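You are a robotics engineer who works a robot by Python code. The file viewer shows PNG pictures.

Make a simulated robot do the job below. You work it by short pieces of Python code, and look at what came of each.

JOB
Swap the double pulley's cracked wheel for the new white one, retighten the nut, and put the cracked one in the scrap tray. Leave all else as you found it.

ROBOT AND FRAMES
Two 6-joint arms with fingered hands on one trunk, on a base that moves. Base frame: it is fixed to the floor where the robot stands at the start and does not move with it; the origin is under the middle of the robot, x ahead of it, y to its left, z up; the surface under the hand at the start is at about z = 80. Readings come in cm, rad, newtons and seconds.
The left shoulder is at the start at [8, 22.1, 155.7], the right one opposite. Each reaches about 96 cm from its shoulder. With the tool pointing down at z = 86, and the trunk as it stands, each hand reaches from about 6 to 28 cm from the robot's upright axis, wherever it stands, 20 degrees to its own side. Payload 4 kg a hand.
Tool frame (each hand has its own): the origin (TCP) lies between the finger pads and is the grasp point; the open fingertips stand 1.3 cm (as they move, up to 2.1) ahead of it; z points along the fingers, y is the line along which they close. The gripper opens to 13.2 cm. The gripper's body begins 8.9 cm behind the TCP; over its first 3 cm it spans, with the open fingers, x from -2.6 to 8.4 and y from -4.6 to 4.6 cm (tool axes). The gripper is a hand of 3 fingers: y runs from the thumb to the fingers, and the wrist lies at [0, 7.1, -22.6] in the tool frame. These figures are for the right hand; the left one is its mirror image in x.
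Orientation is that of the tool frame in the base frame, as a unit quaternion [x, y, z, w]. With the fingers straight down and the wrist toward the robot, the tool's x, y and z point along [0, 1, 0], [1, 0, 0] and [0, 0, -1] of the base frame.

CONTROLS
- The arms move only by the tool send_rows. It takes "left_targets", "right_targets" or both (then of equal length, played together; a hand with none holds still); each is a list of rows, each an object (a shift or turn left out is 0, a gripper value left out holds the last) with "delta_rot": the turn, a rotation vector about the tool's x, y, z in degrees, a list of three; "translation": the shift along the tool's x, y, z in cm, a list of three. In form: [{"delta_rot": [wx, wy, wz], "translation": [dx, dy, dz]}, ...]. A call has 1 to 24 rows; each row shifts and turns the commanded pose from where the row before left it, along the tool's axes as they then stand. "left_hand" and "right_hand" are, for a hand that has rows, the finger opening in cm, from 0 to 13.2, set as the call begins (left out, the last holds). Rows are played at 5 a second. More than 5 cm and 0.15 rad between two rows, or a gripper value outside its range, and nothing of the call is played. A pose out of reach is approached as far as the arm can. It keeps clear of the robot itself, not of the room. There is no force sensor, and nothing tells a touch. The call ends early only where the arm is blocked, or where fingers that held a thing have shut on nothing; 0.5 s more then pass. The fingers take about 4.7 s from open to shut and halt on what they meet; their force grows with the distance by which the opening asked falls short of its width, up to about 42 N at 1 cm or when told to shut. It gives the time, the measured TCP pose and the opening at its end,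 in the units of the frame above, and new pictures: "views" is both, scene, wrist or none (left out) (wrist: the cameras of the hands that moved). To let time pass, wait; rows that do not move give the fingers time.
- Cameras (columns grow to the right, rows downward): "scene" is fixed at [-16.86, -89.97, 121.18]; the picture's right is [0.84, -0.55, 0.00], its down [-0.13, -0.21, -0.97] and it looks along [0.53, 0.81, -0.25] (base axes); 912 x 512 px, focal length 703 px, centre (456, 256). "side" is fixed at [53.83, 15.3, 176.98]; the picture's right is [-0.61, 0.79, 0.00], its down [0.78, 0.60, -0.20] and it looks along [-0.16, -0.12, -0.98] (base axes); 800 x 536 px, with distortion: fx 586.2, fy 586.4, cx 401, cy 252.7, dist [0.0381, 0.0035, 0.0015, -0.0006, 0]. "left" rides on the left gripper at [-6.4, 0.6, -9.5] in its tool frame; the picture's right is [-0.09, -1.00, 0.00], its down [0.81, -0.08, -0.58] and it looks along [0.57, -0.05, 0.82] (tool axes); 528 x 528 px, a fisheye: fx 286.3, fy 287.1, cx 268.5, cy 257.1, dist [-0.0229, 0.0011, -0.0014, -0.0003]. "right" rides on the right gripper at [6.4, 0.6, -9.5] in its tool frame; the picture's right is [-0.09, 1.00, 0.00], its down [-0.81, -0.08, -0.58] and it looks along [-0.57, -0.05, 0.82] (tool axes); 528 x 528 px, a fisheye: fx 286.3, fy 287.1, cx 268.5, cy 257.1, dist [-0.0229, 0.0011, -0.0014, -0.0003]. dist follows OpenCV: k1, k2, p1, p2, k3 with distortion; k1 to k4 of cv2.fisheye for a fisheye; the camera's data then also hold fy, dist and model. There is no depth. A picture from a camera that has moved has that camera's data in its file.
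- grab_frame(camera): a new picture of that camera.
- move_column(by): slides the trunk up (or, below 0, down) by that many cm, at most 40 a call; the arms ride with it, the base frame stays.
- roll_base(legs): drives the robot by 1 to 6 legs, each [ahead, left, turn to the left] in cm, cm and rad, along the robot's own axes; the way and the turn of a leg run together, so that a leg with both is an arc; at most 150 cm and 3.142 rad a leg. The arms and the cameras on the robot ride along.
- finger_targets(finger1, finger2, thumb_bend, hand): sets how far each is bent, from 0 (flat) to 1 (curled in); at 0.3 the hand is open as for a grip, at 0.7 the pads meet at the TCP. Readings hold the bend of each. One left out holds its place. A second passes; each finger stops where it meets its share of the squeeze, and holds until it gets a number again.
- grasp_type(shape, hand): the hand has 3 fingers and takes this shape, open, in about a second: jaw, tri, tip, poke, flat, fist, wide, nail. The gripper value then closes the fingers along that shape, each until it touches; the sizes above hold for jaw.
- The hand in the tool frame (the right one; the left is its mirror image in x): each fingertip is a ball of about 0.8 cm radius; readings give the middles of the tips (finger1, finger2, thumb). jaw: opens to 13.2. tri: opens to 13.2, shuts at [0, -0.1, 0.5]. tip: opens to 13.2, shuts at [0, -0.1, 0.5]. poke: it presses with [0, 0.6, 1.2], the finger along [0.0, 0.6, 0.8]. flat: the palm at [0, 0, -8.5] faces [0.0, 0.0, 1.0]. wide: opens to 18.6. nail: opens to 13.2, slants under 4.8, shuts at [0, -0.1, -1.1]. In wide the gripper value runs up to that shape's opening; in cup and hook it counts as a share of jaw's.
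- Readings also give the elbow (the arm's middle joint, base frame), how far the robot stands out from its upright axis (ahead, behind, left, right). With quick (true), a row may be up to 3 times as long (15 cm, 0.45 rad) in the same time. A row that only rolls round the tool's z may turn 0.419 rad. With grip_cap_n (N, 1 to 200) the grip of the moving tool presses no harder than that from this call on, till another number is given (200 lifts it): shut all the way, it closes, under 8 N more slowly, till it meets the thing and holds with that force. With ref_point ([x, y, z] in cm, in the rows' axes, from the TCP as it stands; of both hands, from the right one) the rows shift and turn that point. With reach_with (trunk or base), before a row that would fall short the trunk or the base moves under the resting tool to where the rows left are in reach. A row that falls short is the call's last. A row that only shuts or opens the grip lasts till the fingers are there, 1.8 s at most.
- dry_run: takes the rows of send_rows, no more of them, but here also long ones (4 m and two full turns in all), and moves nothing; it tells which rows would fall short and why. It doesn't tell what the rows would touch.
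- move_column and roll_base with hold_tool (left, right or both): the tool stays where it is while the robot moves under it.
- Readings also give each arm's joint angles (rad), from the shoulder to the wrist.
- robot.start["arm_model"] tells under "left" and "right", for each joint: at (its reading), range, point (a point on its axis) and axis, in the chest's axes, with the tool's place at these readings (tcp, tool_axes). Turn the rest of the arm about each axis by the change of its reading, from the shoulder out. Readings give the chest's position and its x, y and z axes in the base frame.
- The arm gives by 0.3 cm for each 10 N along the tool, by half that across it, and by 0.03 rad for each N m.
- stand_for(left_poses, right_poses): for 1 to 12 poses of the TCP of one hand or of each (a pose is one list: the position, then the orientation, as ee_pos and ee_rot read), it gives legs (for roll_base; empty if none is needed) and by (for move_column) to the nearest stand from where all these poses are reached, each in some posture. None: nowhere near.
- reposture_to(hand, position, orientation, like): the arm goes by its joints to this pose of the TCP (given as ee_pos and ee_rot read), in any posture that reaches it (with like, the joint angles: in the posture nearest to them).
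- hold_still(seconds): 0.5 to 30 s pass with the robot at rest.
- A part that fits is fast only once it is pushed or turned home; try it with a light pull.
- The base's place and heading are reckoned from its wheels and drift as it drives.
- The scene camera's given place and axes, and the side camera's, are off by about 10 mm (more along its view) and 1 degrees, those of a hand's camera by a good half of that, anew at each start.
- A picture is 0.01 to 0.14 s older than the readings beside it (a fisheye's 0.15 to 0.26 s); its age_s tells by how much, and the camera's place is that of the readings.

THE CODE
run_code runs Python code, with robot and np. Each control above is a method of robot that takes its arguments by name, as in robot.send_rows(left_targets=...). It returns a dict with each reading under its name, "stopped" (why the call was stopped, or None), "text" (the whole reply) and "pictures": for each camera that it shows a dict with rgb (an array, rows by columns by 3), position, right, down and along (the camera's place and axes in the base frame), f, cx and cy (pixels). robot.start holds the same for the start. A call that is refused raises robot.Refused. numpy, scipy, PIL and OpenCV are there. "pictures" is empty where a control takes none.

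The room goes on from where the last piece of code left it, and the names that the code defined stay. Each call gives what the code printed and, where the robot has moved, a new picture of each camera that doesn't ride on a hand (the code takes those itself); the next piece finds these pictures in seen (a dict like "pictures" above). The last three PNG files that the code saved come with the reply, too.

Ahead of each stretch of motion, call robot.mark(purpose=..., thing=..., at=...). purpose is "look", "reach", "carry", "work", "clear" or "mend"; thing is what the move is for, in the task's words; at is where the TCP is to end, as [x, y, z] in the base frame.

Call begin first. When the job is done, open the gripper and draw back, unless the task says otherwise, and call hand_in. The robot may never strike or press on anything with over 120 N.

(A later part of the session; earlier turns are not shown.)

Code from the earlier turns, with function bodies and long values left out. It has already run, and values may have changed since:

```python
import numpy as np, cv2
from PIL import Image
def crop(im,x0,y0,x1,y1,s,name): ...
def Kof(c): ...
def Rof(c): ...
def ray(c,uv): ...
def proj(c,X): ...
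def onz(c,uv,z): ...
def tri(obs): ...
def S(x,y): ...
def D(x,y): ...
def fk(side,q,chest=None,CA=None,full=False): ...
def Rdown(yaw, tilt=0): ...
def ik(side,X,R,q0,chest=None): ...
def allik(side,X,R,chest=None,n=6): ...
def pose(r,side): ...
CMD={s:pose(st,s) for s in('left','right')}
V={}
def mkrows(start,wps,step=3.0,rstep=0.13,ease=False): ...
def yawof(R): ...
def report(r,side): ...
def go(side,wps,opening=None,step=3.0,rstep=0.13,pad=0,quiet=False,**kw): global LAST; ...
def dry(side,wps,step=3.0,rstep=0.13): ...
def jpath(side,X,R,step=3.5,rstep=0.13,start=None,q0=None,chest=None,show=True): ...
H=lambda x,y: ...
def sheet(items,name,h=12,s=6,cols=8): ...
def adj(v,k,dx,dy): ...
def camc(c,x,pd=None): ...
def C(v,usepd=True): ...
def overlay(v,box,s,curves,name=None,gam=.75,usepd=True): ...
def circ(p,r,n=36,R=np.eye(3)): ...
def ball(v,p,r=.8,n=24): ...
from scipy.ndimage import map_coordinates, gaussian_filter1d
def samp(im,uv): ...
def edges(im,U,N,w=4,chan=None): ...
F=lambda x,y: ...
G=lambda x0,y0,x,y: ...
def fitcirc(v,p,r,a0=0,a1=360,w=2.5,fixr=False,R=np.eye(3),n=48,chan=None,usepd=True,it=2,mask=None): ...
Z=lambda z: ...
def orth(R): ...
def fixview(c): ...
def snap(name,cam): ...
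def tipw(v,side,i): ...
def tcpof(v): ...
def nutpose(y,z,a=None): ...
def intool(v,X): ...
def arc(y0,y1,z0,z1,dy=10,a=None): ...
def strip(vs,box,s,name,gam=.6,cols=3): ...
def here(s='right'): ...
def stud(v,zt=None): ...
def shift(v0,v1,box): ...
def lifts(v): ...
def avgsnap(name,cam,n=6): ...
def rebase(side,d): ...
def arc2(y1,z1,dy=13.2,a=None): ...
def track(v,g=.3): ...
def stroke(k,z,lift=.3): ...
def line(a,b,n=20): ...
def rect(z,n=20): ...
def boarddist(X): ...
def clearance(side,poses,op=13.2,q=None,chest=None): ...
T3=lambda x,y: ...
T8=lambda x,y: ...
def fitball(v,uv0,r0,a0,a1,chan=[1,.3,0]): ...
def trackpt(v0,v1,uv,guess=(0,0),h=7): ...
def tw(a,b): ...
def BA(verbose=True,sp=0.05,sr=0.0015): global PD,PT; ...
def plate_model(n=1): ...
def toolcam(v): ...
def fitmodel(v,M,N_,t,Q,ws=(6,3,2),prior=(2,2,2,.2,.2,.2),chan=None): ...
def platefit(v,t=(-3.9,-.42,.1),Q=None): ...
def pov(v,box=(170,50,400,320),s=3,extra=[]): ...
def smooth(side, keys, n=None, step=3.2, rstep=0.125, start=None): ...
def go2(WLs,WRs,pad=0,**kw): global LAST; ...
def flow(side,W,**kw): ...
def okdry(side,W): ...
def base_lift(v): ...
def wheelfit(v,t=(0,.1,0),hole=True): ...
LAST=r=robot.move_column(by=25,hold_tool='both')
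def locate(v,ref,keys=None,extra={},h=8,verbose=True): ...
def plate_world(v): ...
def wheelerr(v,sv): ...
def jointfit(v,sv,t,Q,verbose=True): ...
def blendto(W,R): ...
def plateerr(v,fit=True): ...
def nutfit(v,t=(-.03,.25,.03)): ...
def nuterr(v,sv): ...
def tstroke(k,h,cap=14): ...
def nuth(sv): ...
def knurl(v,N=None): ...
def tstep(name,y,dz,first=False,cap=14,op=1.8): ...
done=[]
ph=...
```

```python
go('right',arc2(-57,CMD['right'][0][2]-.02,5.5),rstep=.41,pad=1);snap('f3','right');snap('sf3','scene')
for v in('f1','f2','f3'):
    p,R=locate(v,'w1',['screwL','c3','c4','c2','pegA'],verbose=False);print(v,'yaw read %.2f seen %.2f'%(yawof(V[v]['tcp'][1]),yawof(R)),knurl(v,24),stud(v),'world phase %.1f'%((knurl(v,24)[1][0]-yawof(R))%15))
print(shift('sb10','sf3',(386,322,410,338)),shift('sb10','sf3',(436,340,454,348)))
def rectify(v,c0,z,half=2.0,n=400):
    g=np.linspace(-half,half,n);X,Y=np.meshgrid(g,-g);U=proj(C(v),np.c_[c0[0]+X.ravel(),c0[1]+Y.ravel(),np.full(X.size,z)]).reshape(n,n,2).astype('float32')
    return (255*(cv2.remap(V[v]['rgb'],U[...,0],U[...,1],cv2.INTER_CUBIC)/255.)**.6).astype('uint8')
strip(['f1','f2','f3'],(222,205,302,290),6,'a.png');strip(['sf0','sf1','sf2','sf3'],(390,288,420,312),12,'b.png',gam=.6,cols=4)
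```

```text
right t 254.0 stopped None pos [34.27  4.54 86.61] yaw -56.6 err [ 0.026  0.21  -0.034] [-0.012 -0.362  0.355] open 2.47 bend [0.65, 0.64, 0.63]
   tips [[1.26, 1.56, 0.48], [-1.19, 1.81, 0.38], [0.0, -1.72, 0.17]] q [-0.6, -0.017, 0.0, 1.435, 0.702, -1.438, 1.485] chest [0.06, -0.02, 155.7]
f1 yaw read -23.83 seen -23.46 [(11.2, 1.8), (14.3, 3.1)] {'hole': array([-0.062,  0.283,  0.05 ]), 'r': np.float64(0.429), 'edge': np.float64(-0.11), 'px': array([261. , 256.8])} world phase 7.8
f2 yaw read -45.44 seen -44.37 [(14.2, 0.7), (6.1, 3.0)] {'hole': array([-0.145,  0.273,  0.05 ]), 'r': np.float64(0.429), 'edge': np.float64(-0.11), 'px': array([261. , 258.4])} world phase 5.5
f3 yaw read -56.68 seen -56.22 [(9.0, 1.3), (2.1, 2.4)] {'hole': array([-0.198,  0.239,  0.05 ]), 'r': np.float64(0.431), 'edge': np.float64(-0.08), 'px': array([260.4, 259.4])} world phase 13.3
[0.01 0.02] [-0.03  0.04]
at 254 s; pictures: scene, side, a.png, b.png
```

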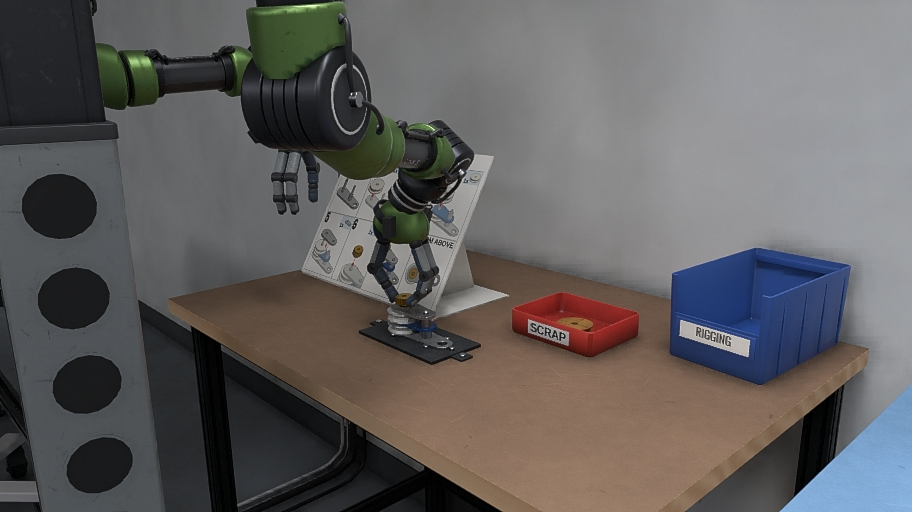

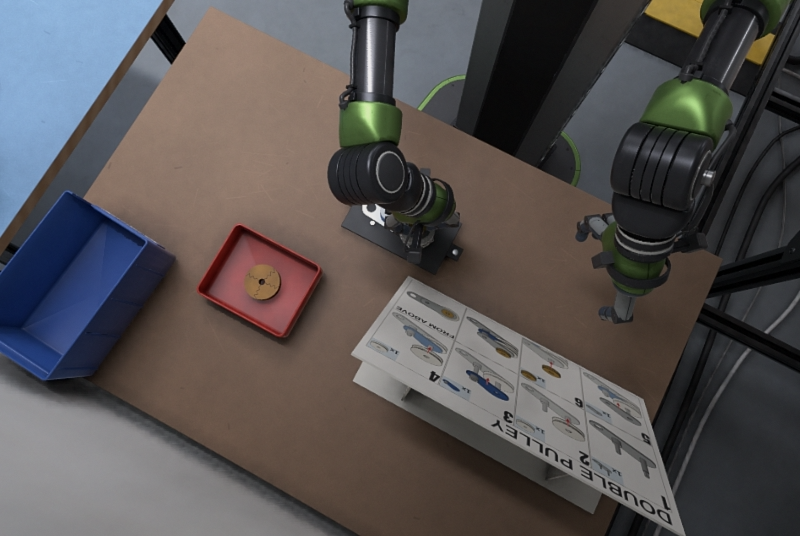

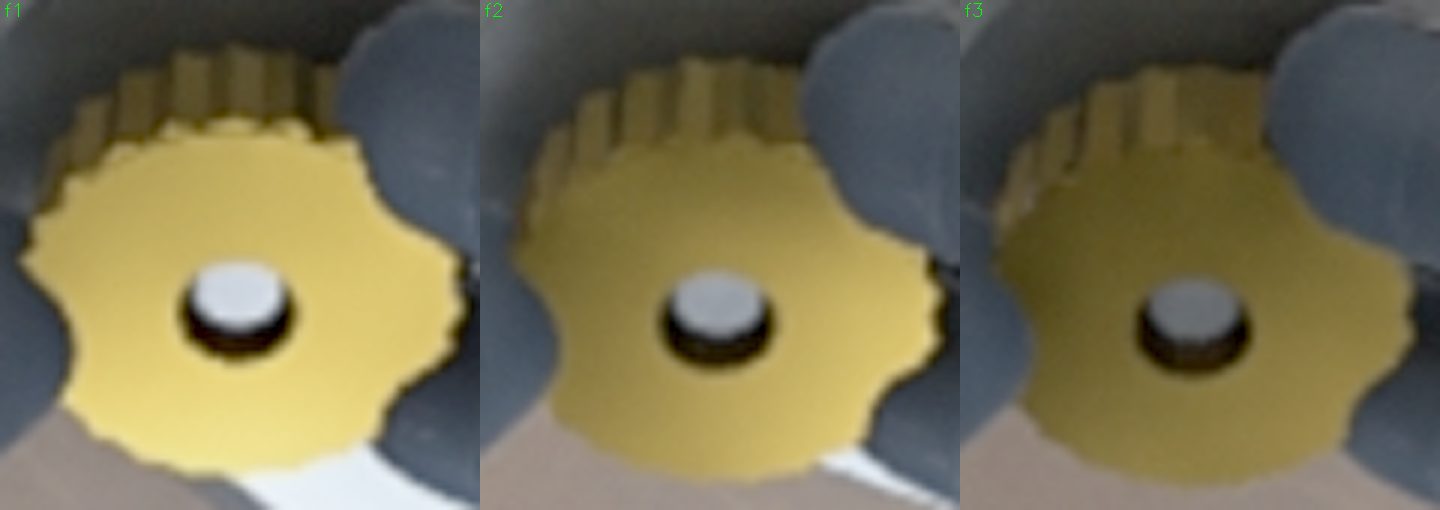

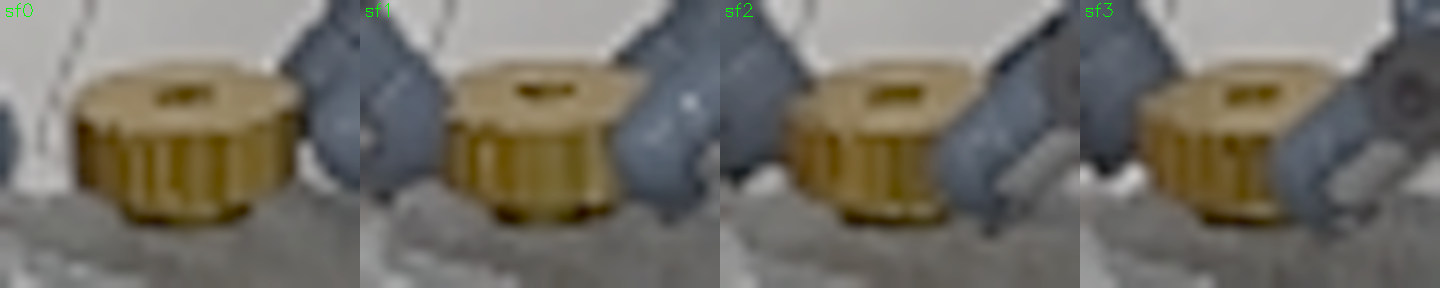

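```python
def unwrap(v,z=86.1,r=1.47,a0=-60,a1=150):
    c=C(v);p,R=tcpof(v);cen=onz(c,stud(v)['px'],86.66)
    a=np.radians(np.arange(a0,a1,.15));zs=np.linspace(86.75,85.35,60)
    X=np.stack([np.c_[cen[0]+r*np.cos(a),cen[1]+r*np.sin(a),np.full(len(a),zz)] for zz in zs])
    U=proj(c,X.reshape(-1,3)).reshape(60,-1,2).astype('float32');im=(255*np.clip(cv2.remap(V[v]['rgb'],U[...,0],U[...,1],cv2.INTER_CUBIC)/160.,0,1)**.6).astype('uint8')
    for k in range(a0,a1,15): cv2.line(im,(int((k-a0)/.15),54),(int((k-a0)/.15),60),(255,0,0),1)
    cv2.putText(im,v,(4,16),0,.6,(0,255,0),1);return im
for v in('f0',): locate(v,'w1',['screwL','c3','c4','c2','pegA'])
Image.fromarray(np.vstack([unwrap(v) for v in('f0','f1','f2','f3')])).save('a.png')
for v in('sf0','sf1','sf2','sf3'): print(v,V[v]['rgb'][300:304,396:409,0].mean(0).round().astype(int))
Image.fromarray(np.vstack([overlay(v,(393,296,417,308),30,[],gam=.7) for v in('sf1','sf2','sf3')])).save('b.png')
```

```text
f0 located ['screwL', 'c3', 'c4'] rms px 0.19 tcp [34.221  4.285 86.7  ] yaw -16.15 dR [ 0.01  -0.03  -0.184]
sf0 [38 33 50 52 52 72 53 78 56 59 72 60 54]
sf1 [43 40 57 50 81 62 59 70 67 70 71 58 60]
sf2 [45 50 63 54 72 77 64 68 50 54 50 47 40]
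sf3 [50 63 55 62 54 60 56 47 50 43 43 41 42]
at 254 s; pictures: a.png, b.png
```

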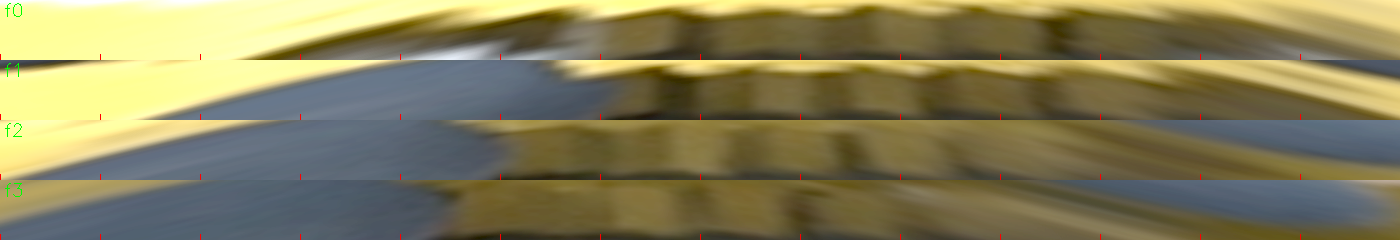

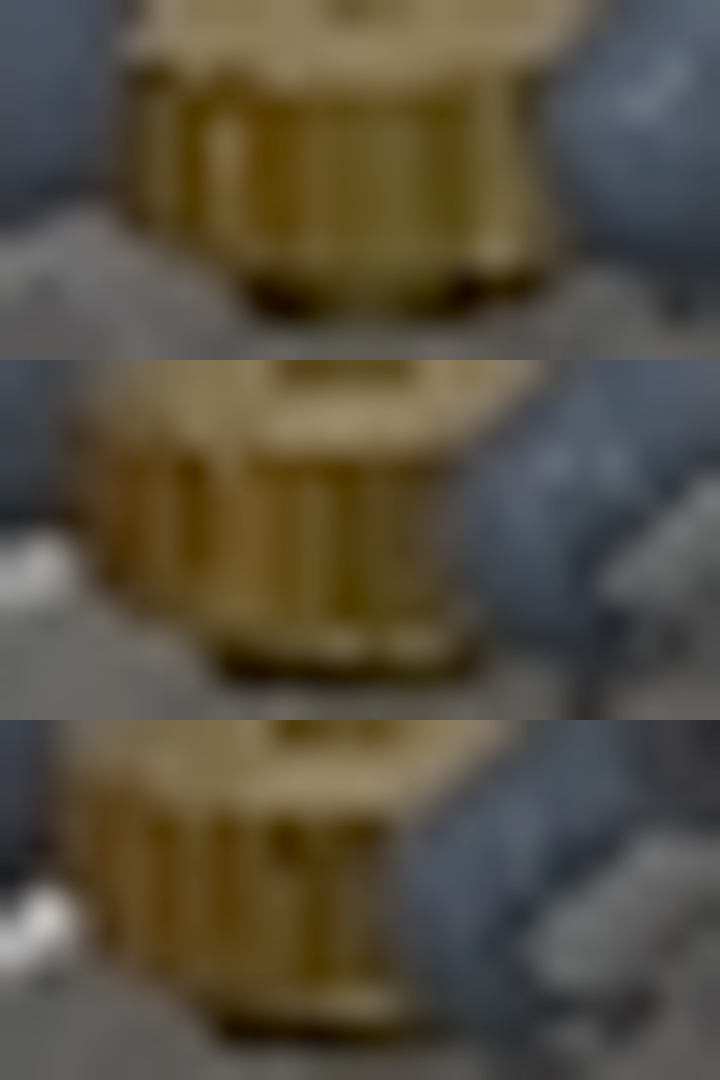

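```python
def fstep(n,y,**kw):
    go('right',([here()] if kw else [])+arc2(y,CMD['right'][0][2],5.5),rstep=.41,pad=1,**kw);snap(n,'right');snap('s'+n,'scene')
    p,R=locate(n,'r6',['screwL','c4','c2','pegA','pegB'],verbose=False);print(n,'yaw read %.2f seen %.2f'%(yawof(V[n]['tcp'][1]),yawof(R)),knurl(n,24),stud(n),'world phase %.1f'%((knurl(n,24)[1][0]-yawof(R))%15),'nut at',onz(C(n),stud(n)['px'],86.66))
    print('   pulley',shift('sb10','s'+n,(386,322,410,338)),shift('sb10','s'+n,(436,340,454,348)))
fstep('f4',-67,opening=1.3,grip_cap_n=38)
Image.fromarray(np.vstack([unwrap(v) for v in('f1','f2','f3','f4')])).save('a.png');strip(['f2','f3','f4'],(222,205,302,290),6,'b.png');strip(['sf0','sf3','sf4'],(380,280,460,355),6,'c.png',gam=.75)
```

```text
right t 255.4 stopped None pos [34.25  4.51 86.65] yaw -67.2 err [-0.032  0.16   0.006] [-0.426 -0.204 -0.155] open 2.42 bend [0.68, 0.64, 0.63]
   tips [[1.17, 1.23, 0.28], [-1.2, 1.91, 0.41], [0.0, -1.72, 0.17]] q [-0.606, -0.049, 0.0, 1.471, 0.7, -1.323, 1.634] chest [-0.0, -0.02, 155.7]
f4 yaw read -67.14 seen -66.78 [(14.0, 0.1), (9.1, 0.8)] {'hole': array([-0.15,  0.3 ,  0.05]), 'r': np.float64(0.274), 'edge': np.float64(-0.44), 'px': array([261.7, 258.4])} world phase 0.9 nut at [34.368  4.136 86.66 ]
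   pulley [-0.12 -0.09] [0.04 0.11]
at 255 s; pictures: scene, side, a.png, b.png, c.png
```

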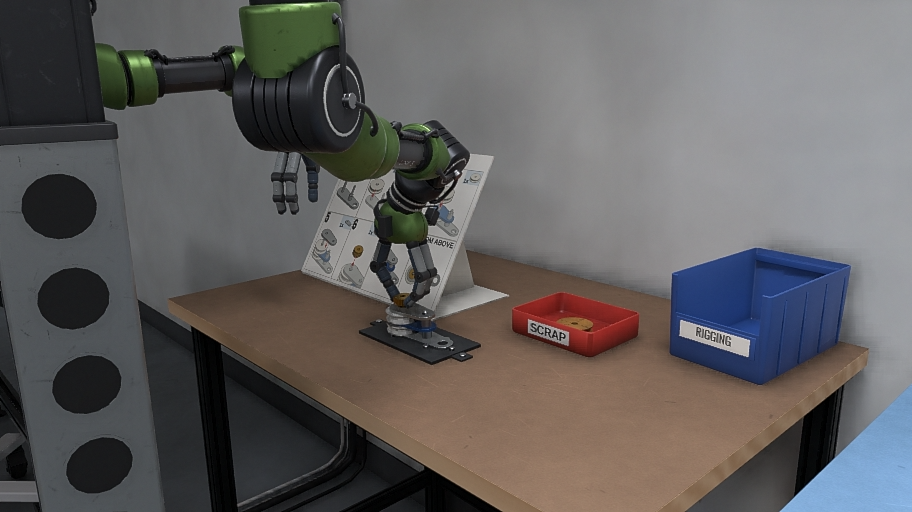

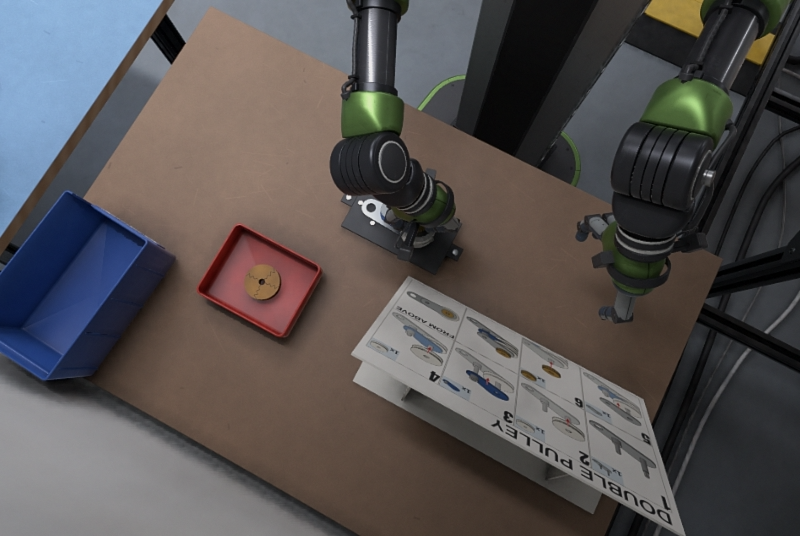

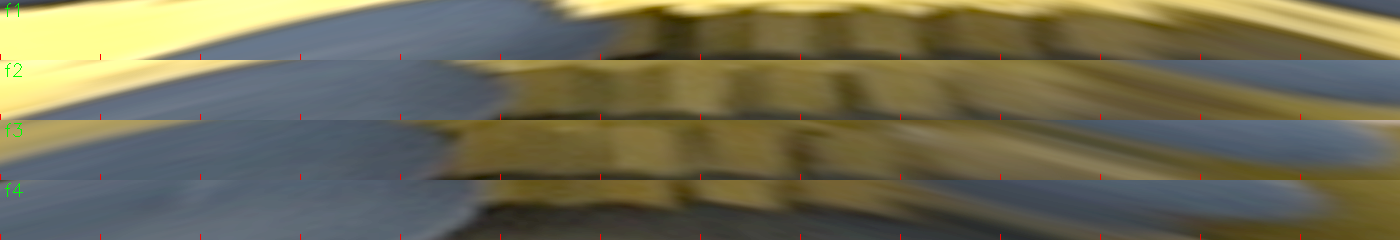

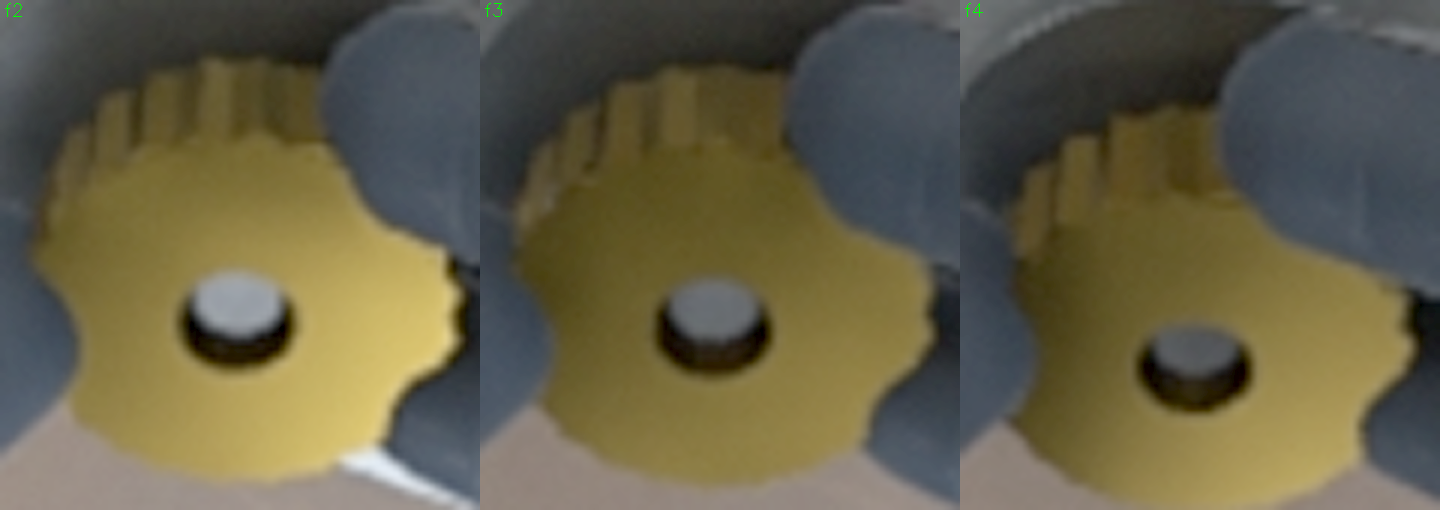

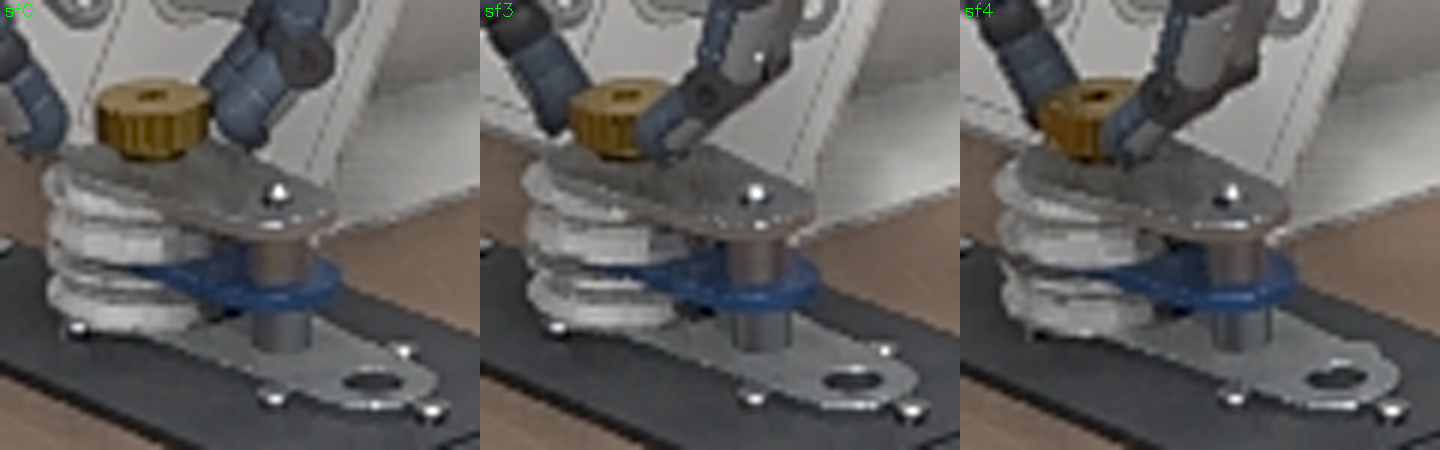

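```python
go('right',[here()],opening=4.0,pad=1);avgsnap('f5','right',3);avgsnap('sf5','scene',3);snap('df5','side')
p,R=locate('f5','r6',['screwL','c4','c2','pegA','pegB']);print(stud('f5'),knurl('f5',24),onz(C('f5'),stud('f5')['px'],86.66),CMD['right'][0])
print('   pulley',shift('sb10','sf5',(386,322,410,338)),shift('sb10','sf5',(436,340,454,348)),nuth('sf5'))
locate('r4','r3',['screwL','c4','c3','pegA','pegB','pegC'])
Image.fromarray(np.vstack([unwrap(v,a0=-105,a1=105) for v in('r4','f0','f1','f2','f3','f5')])).save('a.png');overlay('f5',(60,30,460,330),3,[],'b.png');strip(['sf0','sf4','sf5'],(380,280,460,355),6,'c.png',gam=.75)
```

```text
right t 257.0 stopped None pos [34.3   4.35 86.45] yaw -67.2 err [ 0.018 -0.    -0.194] [-0.202 -0.158 -0.155] open 4.03 bend [0.58, 0.58, 0.58]
   tips [[1.14, 2.82, 0.52], [-1.2, 2.77, 0.56], [0.02, -2.94, 0.35]] q [-0.606, -0.051, 0.0, 1.471, 0.7, -1.323, 1.632] chest [0.02, -0.06, 155.7]
f5 located ['screwL', 'c4', 'c2', 'pegA', 'pegB'] rms px 0.20 tcp [34.236  4.369 86.476] yaw -66.93 dR [0.037 0.017 0.174]
{'hole': array([-0.066,  0.217,  0.05 ]), 'r': np.float64(0.429), 'edge': np.float64(-0.06), 'px': array([259.5, 257. ])} [(0.2, 1.9), (8.1, 2.9)] [34.424  4.187 86.66 ] [34.282  4.35  86.644]
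   pulley [-0.12 -0.03] [0.06 0.03] [-0.02]
r4 located ['c4', 'c3', 'pegA', 'pegB'] rms px 0.07 tcp [34.481  4.331 86.823] yaw -125.74 dR [-0.003  0.011  0.114]
at 257 s; pictures: scene, side, a.png, b.png, c.png
```

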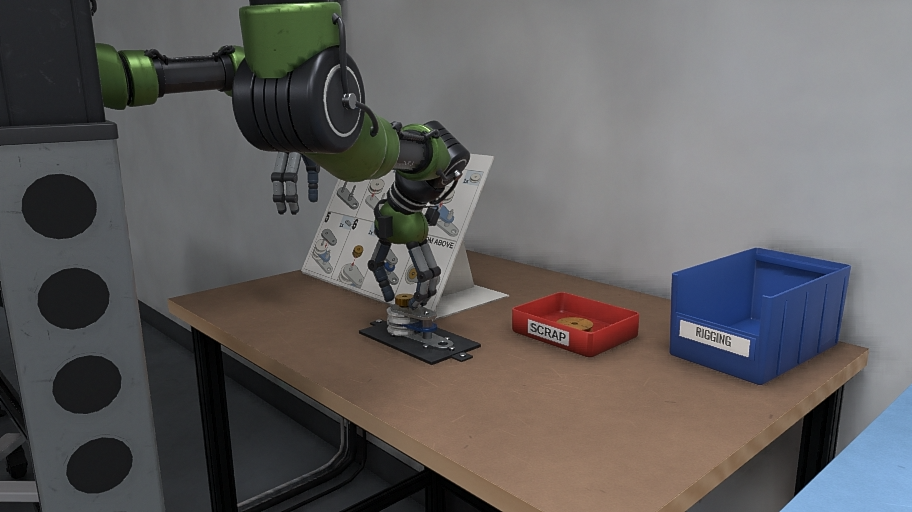

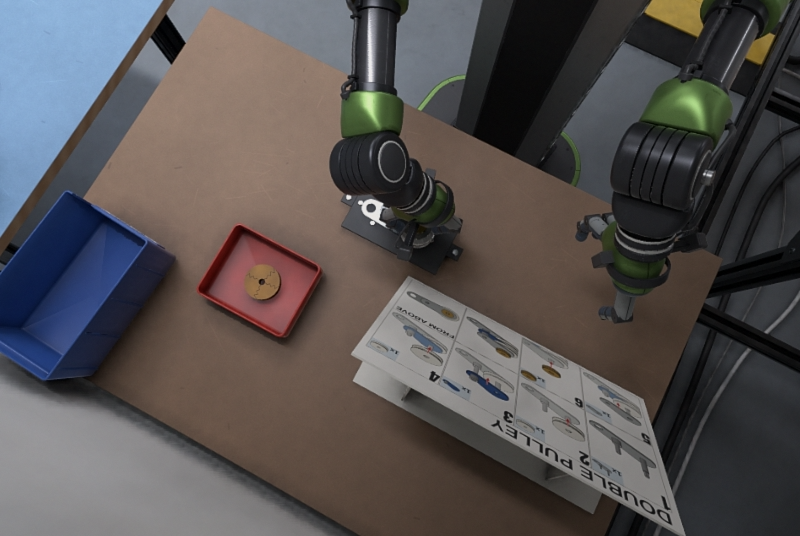

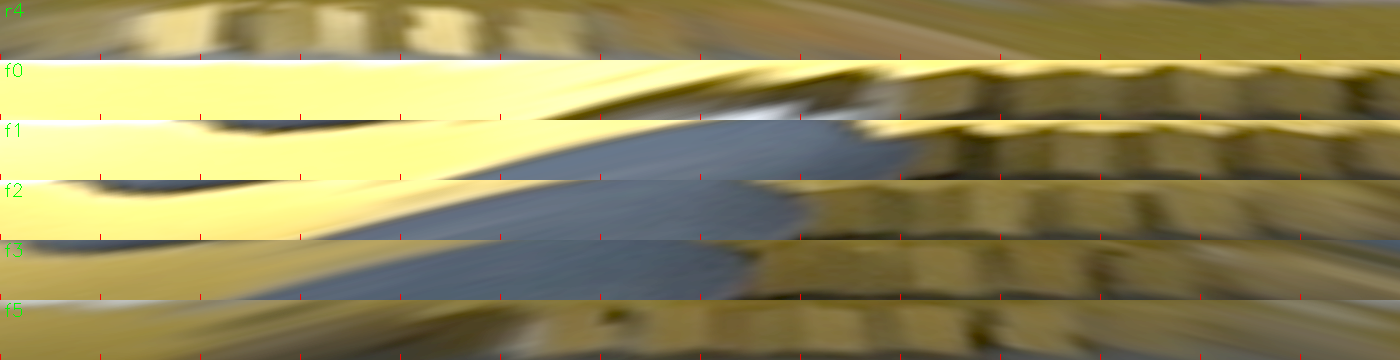

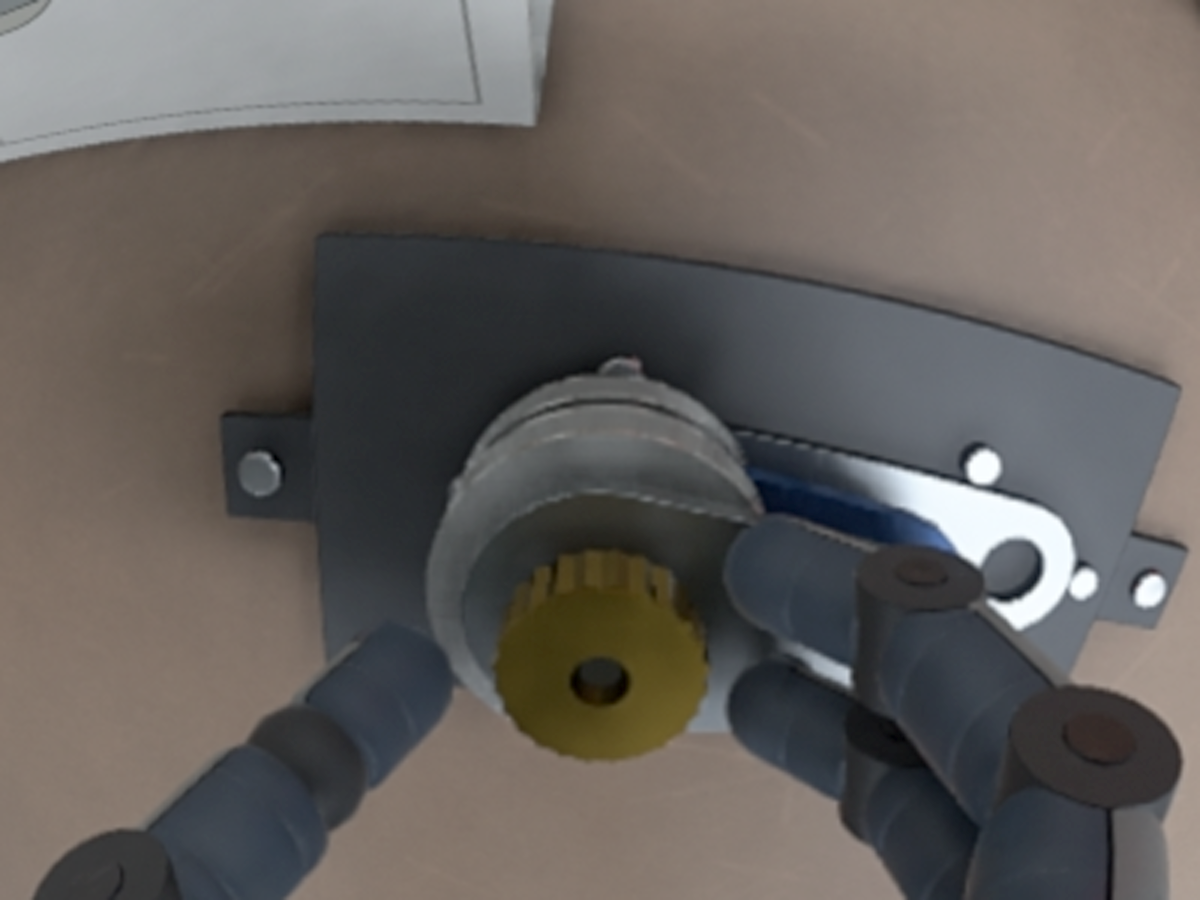

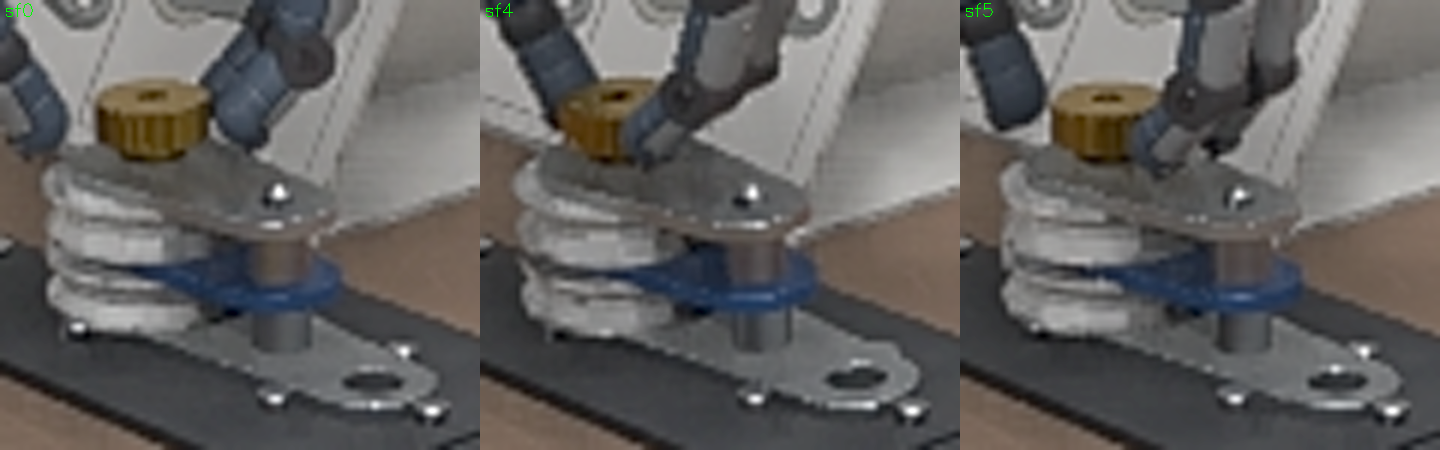

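```python
rebase('right',.8*(tcpof('f5')[0]-CMD['right'][0]));ax=np.array([34.40,4.165,0])
go('right',[nutpose(-67,86.66)],quiet=True)
go('right',[here()]+arc2(-79,86.63,4),opening=1.4,grip_cap_n=28,pad=1);snap('f6','right');snap('sf6','scene');print(stud('f6'))
go('right',[here()],opening=4.2,pad=1);avgsnap('f7','right',3);avgsnap('sf7','scene',3)
for v in('f5','f6','f7'):
    p,R=locate(v,'r6',['screwL','c4','c2','pegA','pegB'],verbose=False);k_=knurl(v,24);n_=onz(C(v),stud(v)['px'],86.66);ey=fitcirc(v,np.array([35.93,-4.55,81.1]),.75,-170,10,w=4)[0]
    print(v,'yaw %.2f'%yawof(R),k_,'world phases',[(round((a[0]-yawof(R))%15,1)) for a in k_],'nut',n_,'pulley heading %.2f'%np.degrees(np.arctan2(*(ey-n_)[1::-1])))
Image.fromarray(np.vstack([unwrap(v,a0=-105,a1=105) for v in('f3','f5','f6','f7')])).save('a.png');strip(['f5','f6','f7'],(222,205,302,290),6,'b.png');strip(['sf5','sf6','sf7'],(380,280,460,355),6,'c.png',gam=.75)
```

```text
right t 259.5 stopped None pos [34.38  4.37 86.76] yaw -78.7 err [ 0.028 -0.04   0.13 ] [ 0.022 -0.228  0.25 ] open 2.47 bend [0.67, 0.63, 0.63]
   tips [[1.19, 1.48, 0.25], [-1.2, 1.97, 0.52], [0.04, -1.73, 0.19]] q [-0.616, -0.086, 0.0, 1.511, 0.682, -1.189, 1.803] chest [0.17, -0.07, 155.69]
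{'hole': array([-0.384,  0.249,  0.05 ]), 'r': np.float64(0.41), 'edge': np.float64(-0.08), 'px': array([261.2, 262.9])}
right t 260.9 stopped None pos [34.27  4.49 86.62] yaw -79.1 err [-0.082  0.08  -0.01 ] [ 0.022 -0.228 -0.092] open 4.24 bend [0.57, 0.57, 0.57]
   tips [[1.18, 2.92, 0.63], [-1.17, 2.88, 0.5], [-0.04, -2.94, 0.45]] q [-0.618, -0.087, 0.0, 1.511, 0.682, -1.183, 1.806] chest [0.15, -0.02, 155.69]
f5 yaw -66.93 [(0.2, 1.9), (8.1, 2.9)] world phases [np.float64(7.1), np.float64(0.0)] nut [34.424  4.187 86.66 ] pulley heading -80.14
f6 yaw -78.58 [(3.5, 1.2), (10.9, 1.7)] world phases [np.float64(7.1), np.float64(14.5)] nut [34.094  4.103 86.66 ] pulley heading -78.54
f7 yaw -78.91 [(3.1, 2.1), (11.2, 1.7)] world phases [np.float64(7.0), np.float64(0.1)] nut [34.423  4.206 86.66 ] pulley heading -80.32
at 261 s; pictures: scene, side, a.png, b.png, c.png
```

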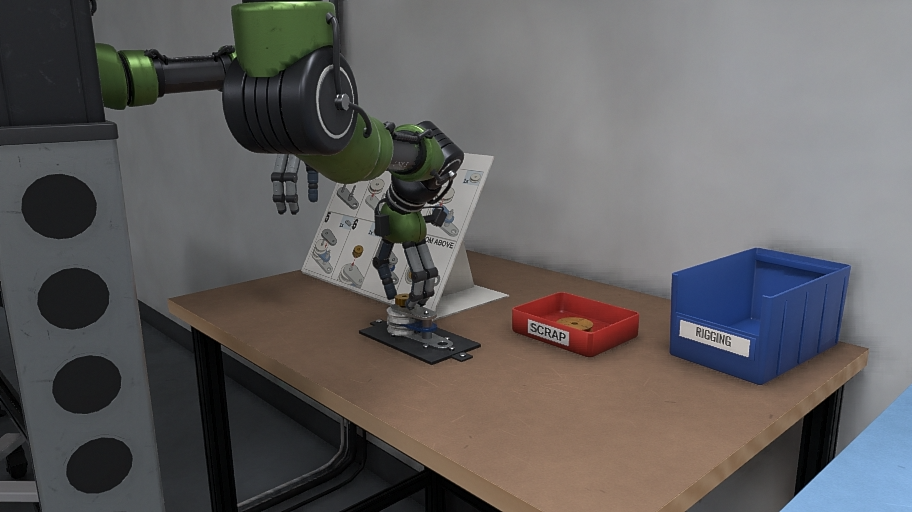

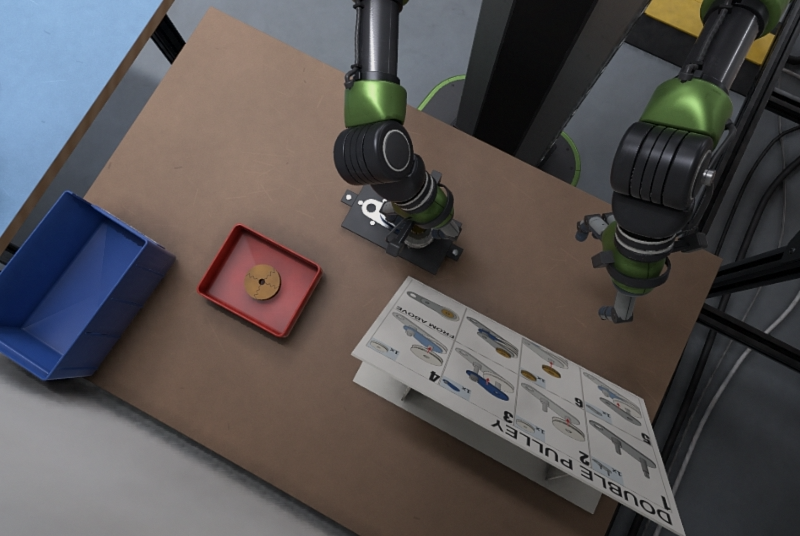

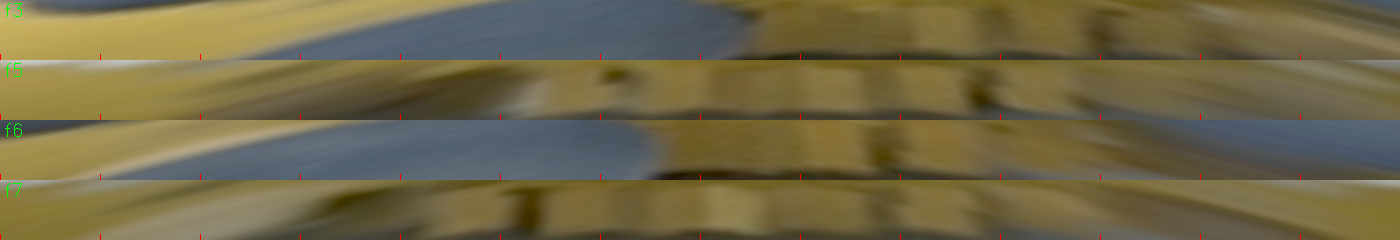

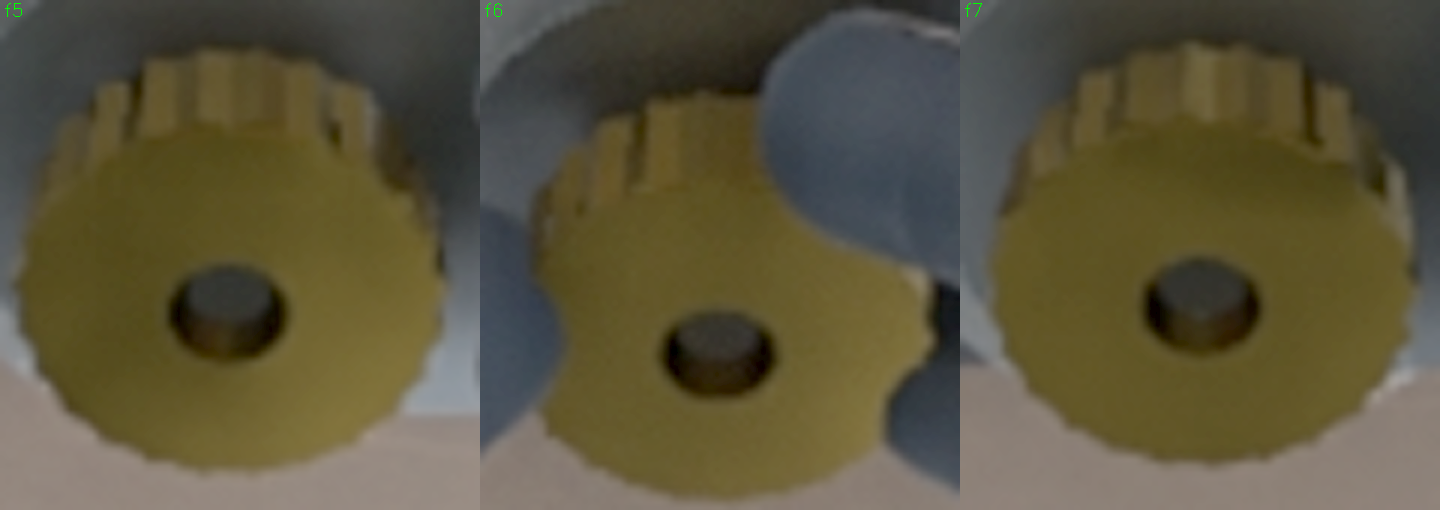

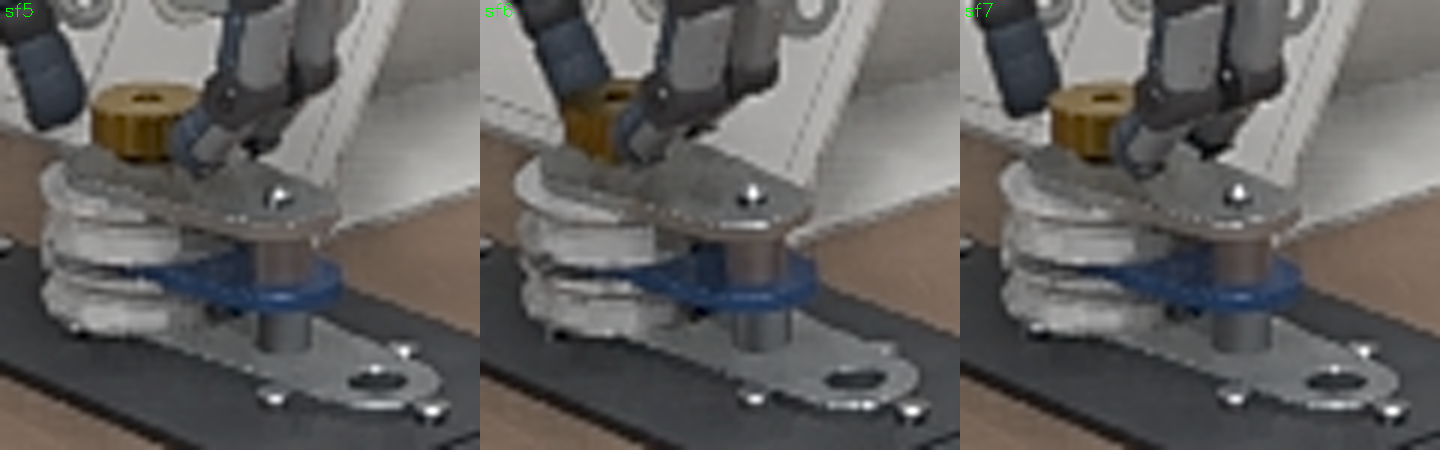

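```python
robot.mark(purpose='clear',thing='nut',at=[38,-18,99])
W=smooth('right',[(CMD['right'][0]+Z(4),-80),([35,-2,95],-84),([38,-18,99],-95)])
if okdry('right',W): flow('right',W,opening=10,pad=1)
avgsnap('send','scene',3);avgsnap('dend','side',3);snap('rend','right')
print('nut',shift('scene0','send',(399,293,411,304)),'plate/pin',shift('scene0','send',(418,307,440,322)),'blue',shift('scene0','send',(418,322,440,338)),'eye',shift('scene0','send',(436,340,454,348)))
print('tray',shift('scene0','send',(512,315,575,350)),'board',shift('scene0','send',(440,150,497,240)),'bin',shift('scene0','send',(668,315,760,365)))
strip(['scene0','send'],(365,280,475,365),6.5,'a.png',gam=.75);strip(['side0','dend'],(340,175,470,275),5.5,'b.png',gam=.9)
```

```text
right 12 every row is in reach
right t 263.8 stopped None pos [ 37.93 -17.99  99.03] yaw -95.0 err [-0.07  0.01  0.03] [ 0.338 -0.129 -0.044] open 10.03 bend [0.4, 0.4, 0.39]
   tips [[1.22, 5.76, 0.48], [-1.18, 5.85, 0.45], [0.0, -5.83, 0.44]] q [0.106, -0.23, 0.0, 2.007, 0.716, -1.737, 1.689] chest [0.14, -0.09, 155.69]
nut [-0.05 -0.02] plate/pin [-0.01  0.  ] blue [-0.03 -0.02] eye [-0.01 -0.01]
tray [0.   0.01] board [-0.15 -0.  ] bin [-0.  0.]
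at 264 s; pictures: scene, side, a.png, b.png
```

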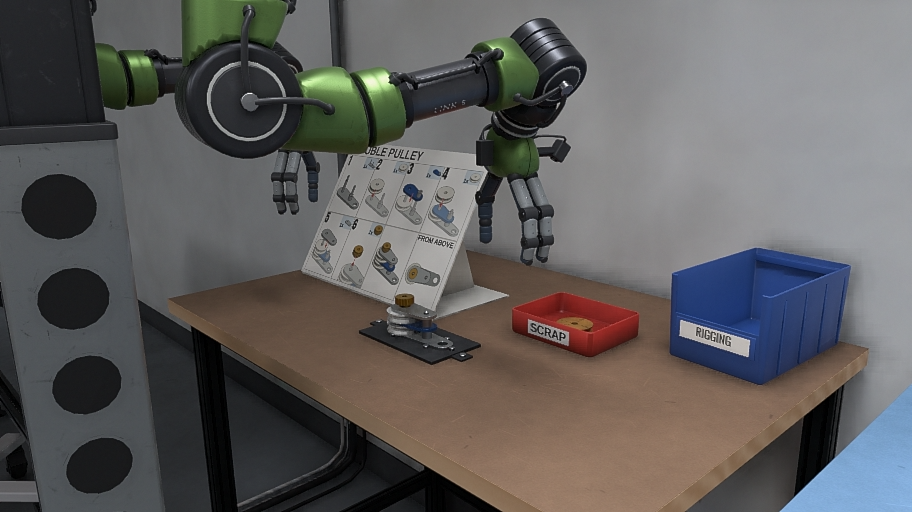

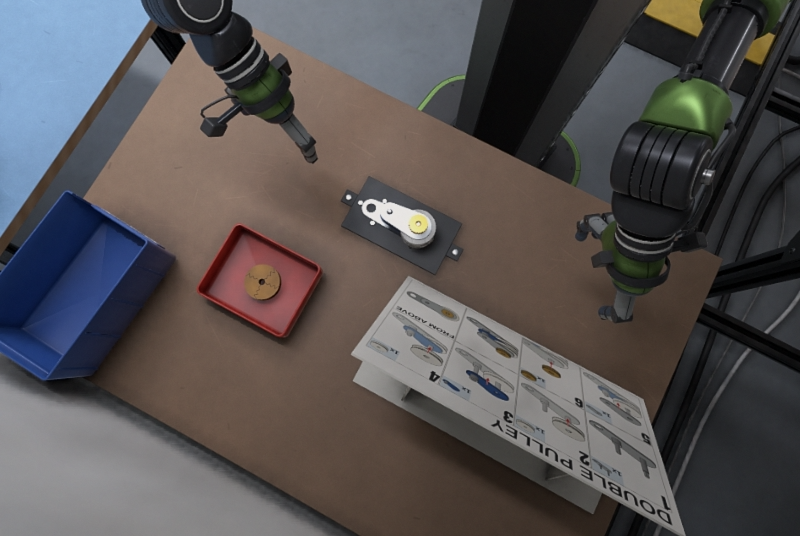

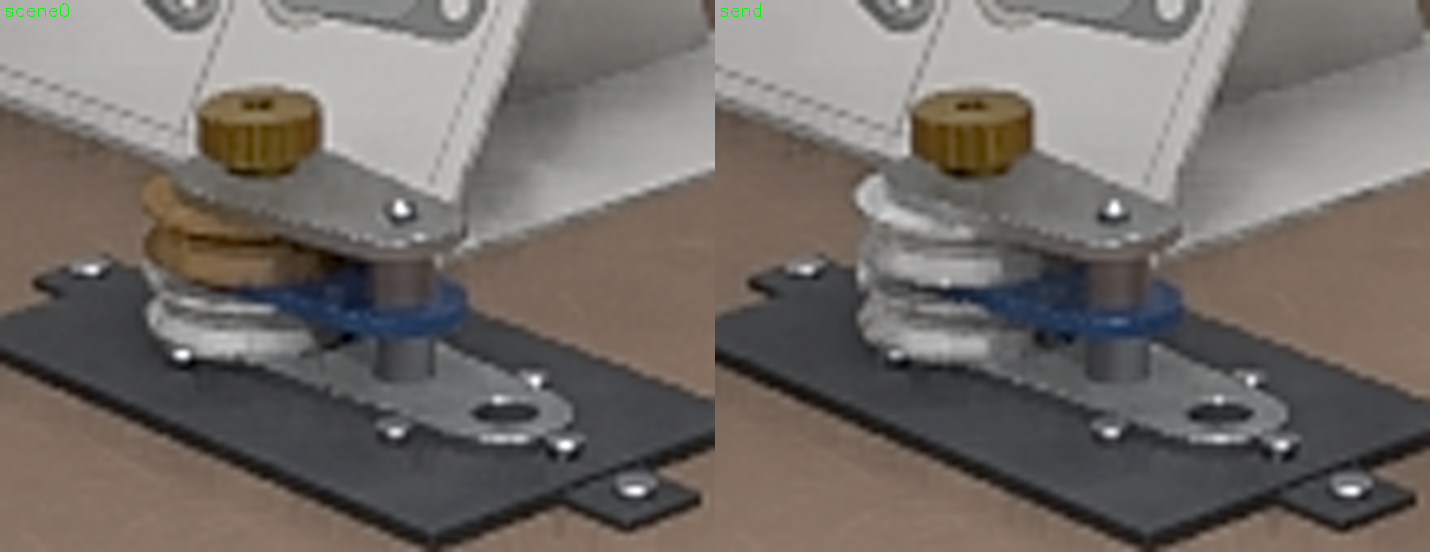

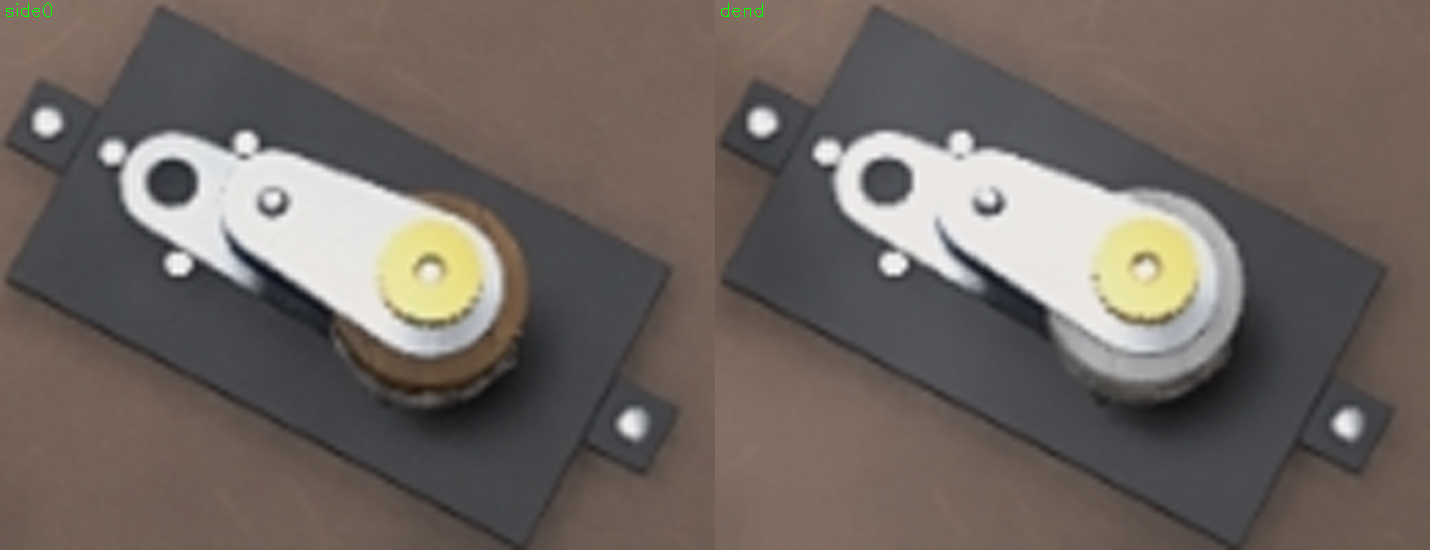

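Request:
hand_in()

```text
Handed in.
```

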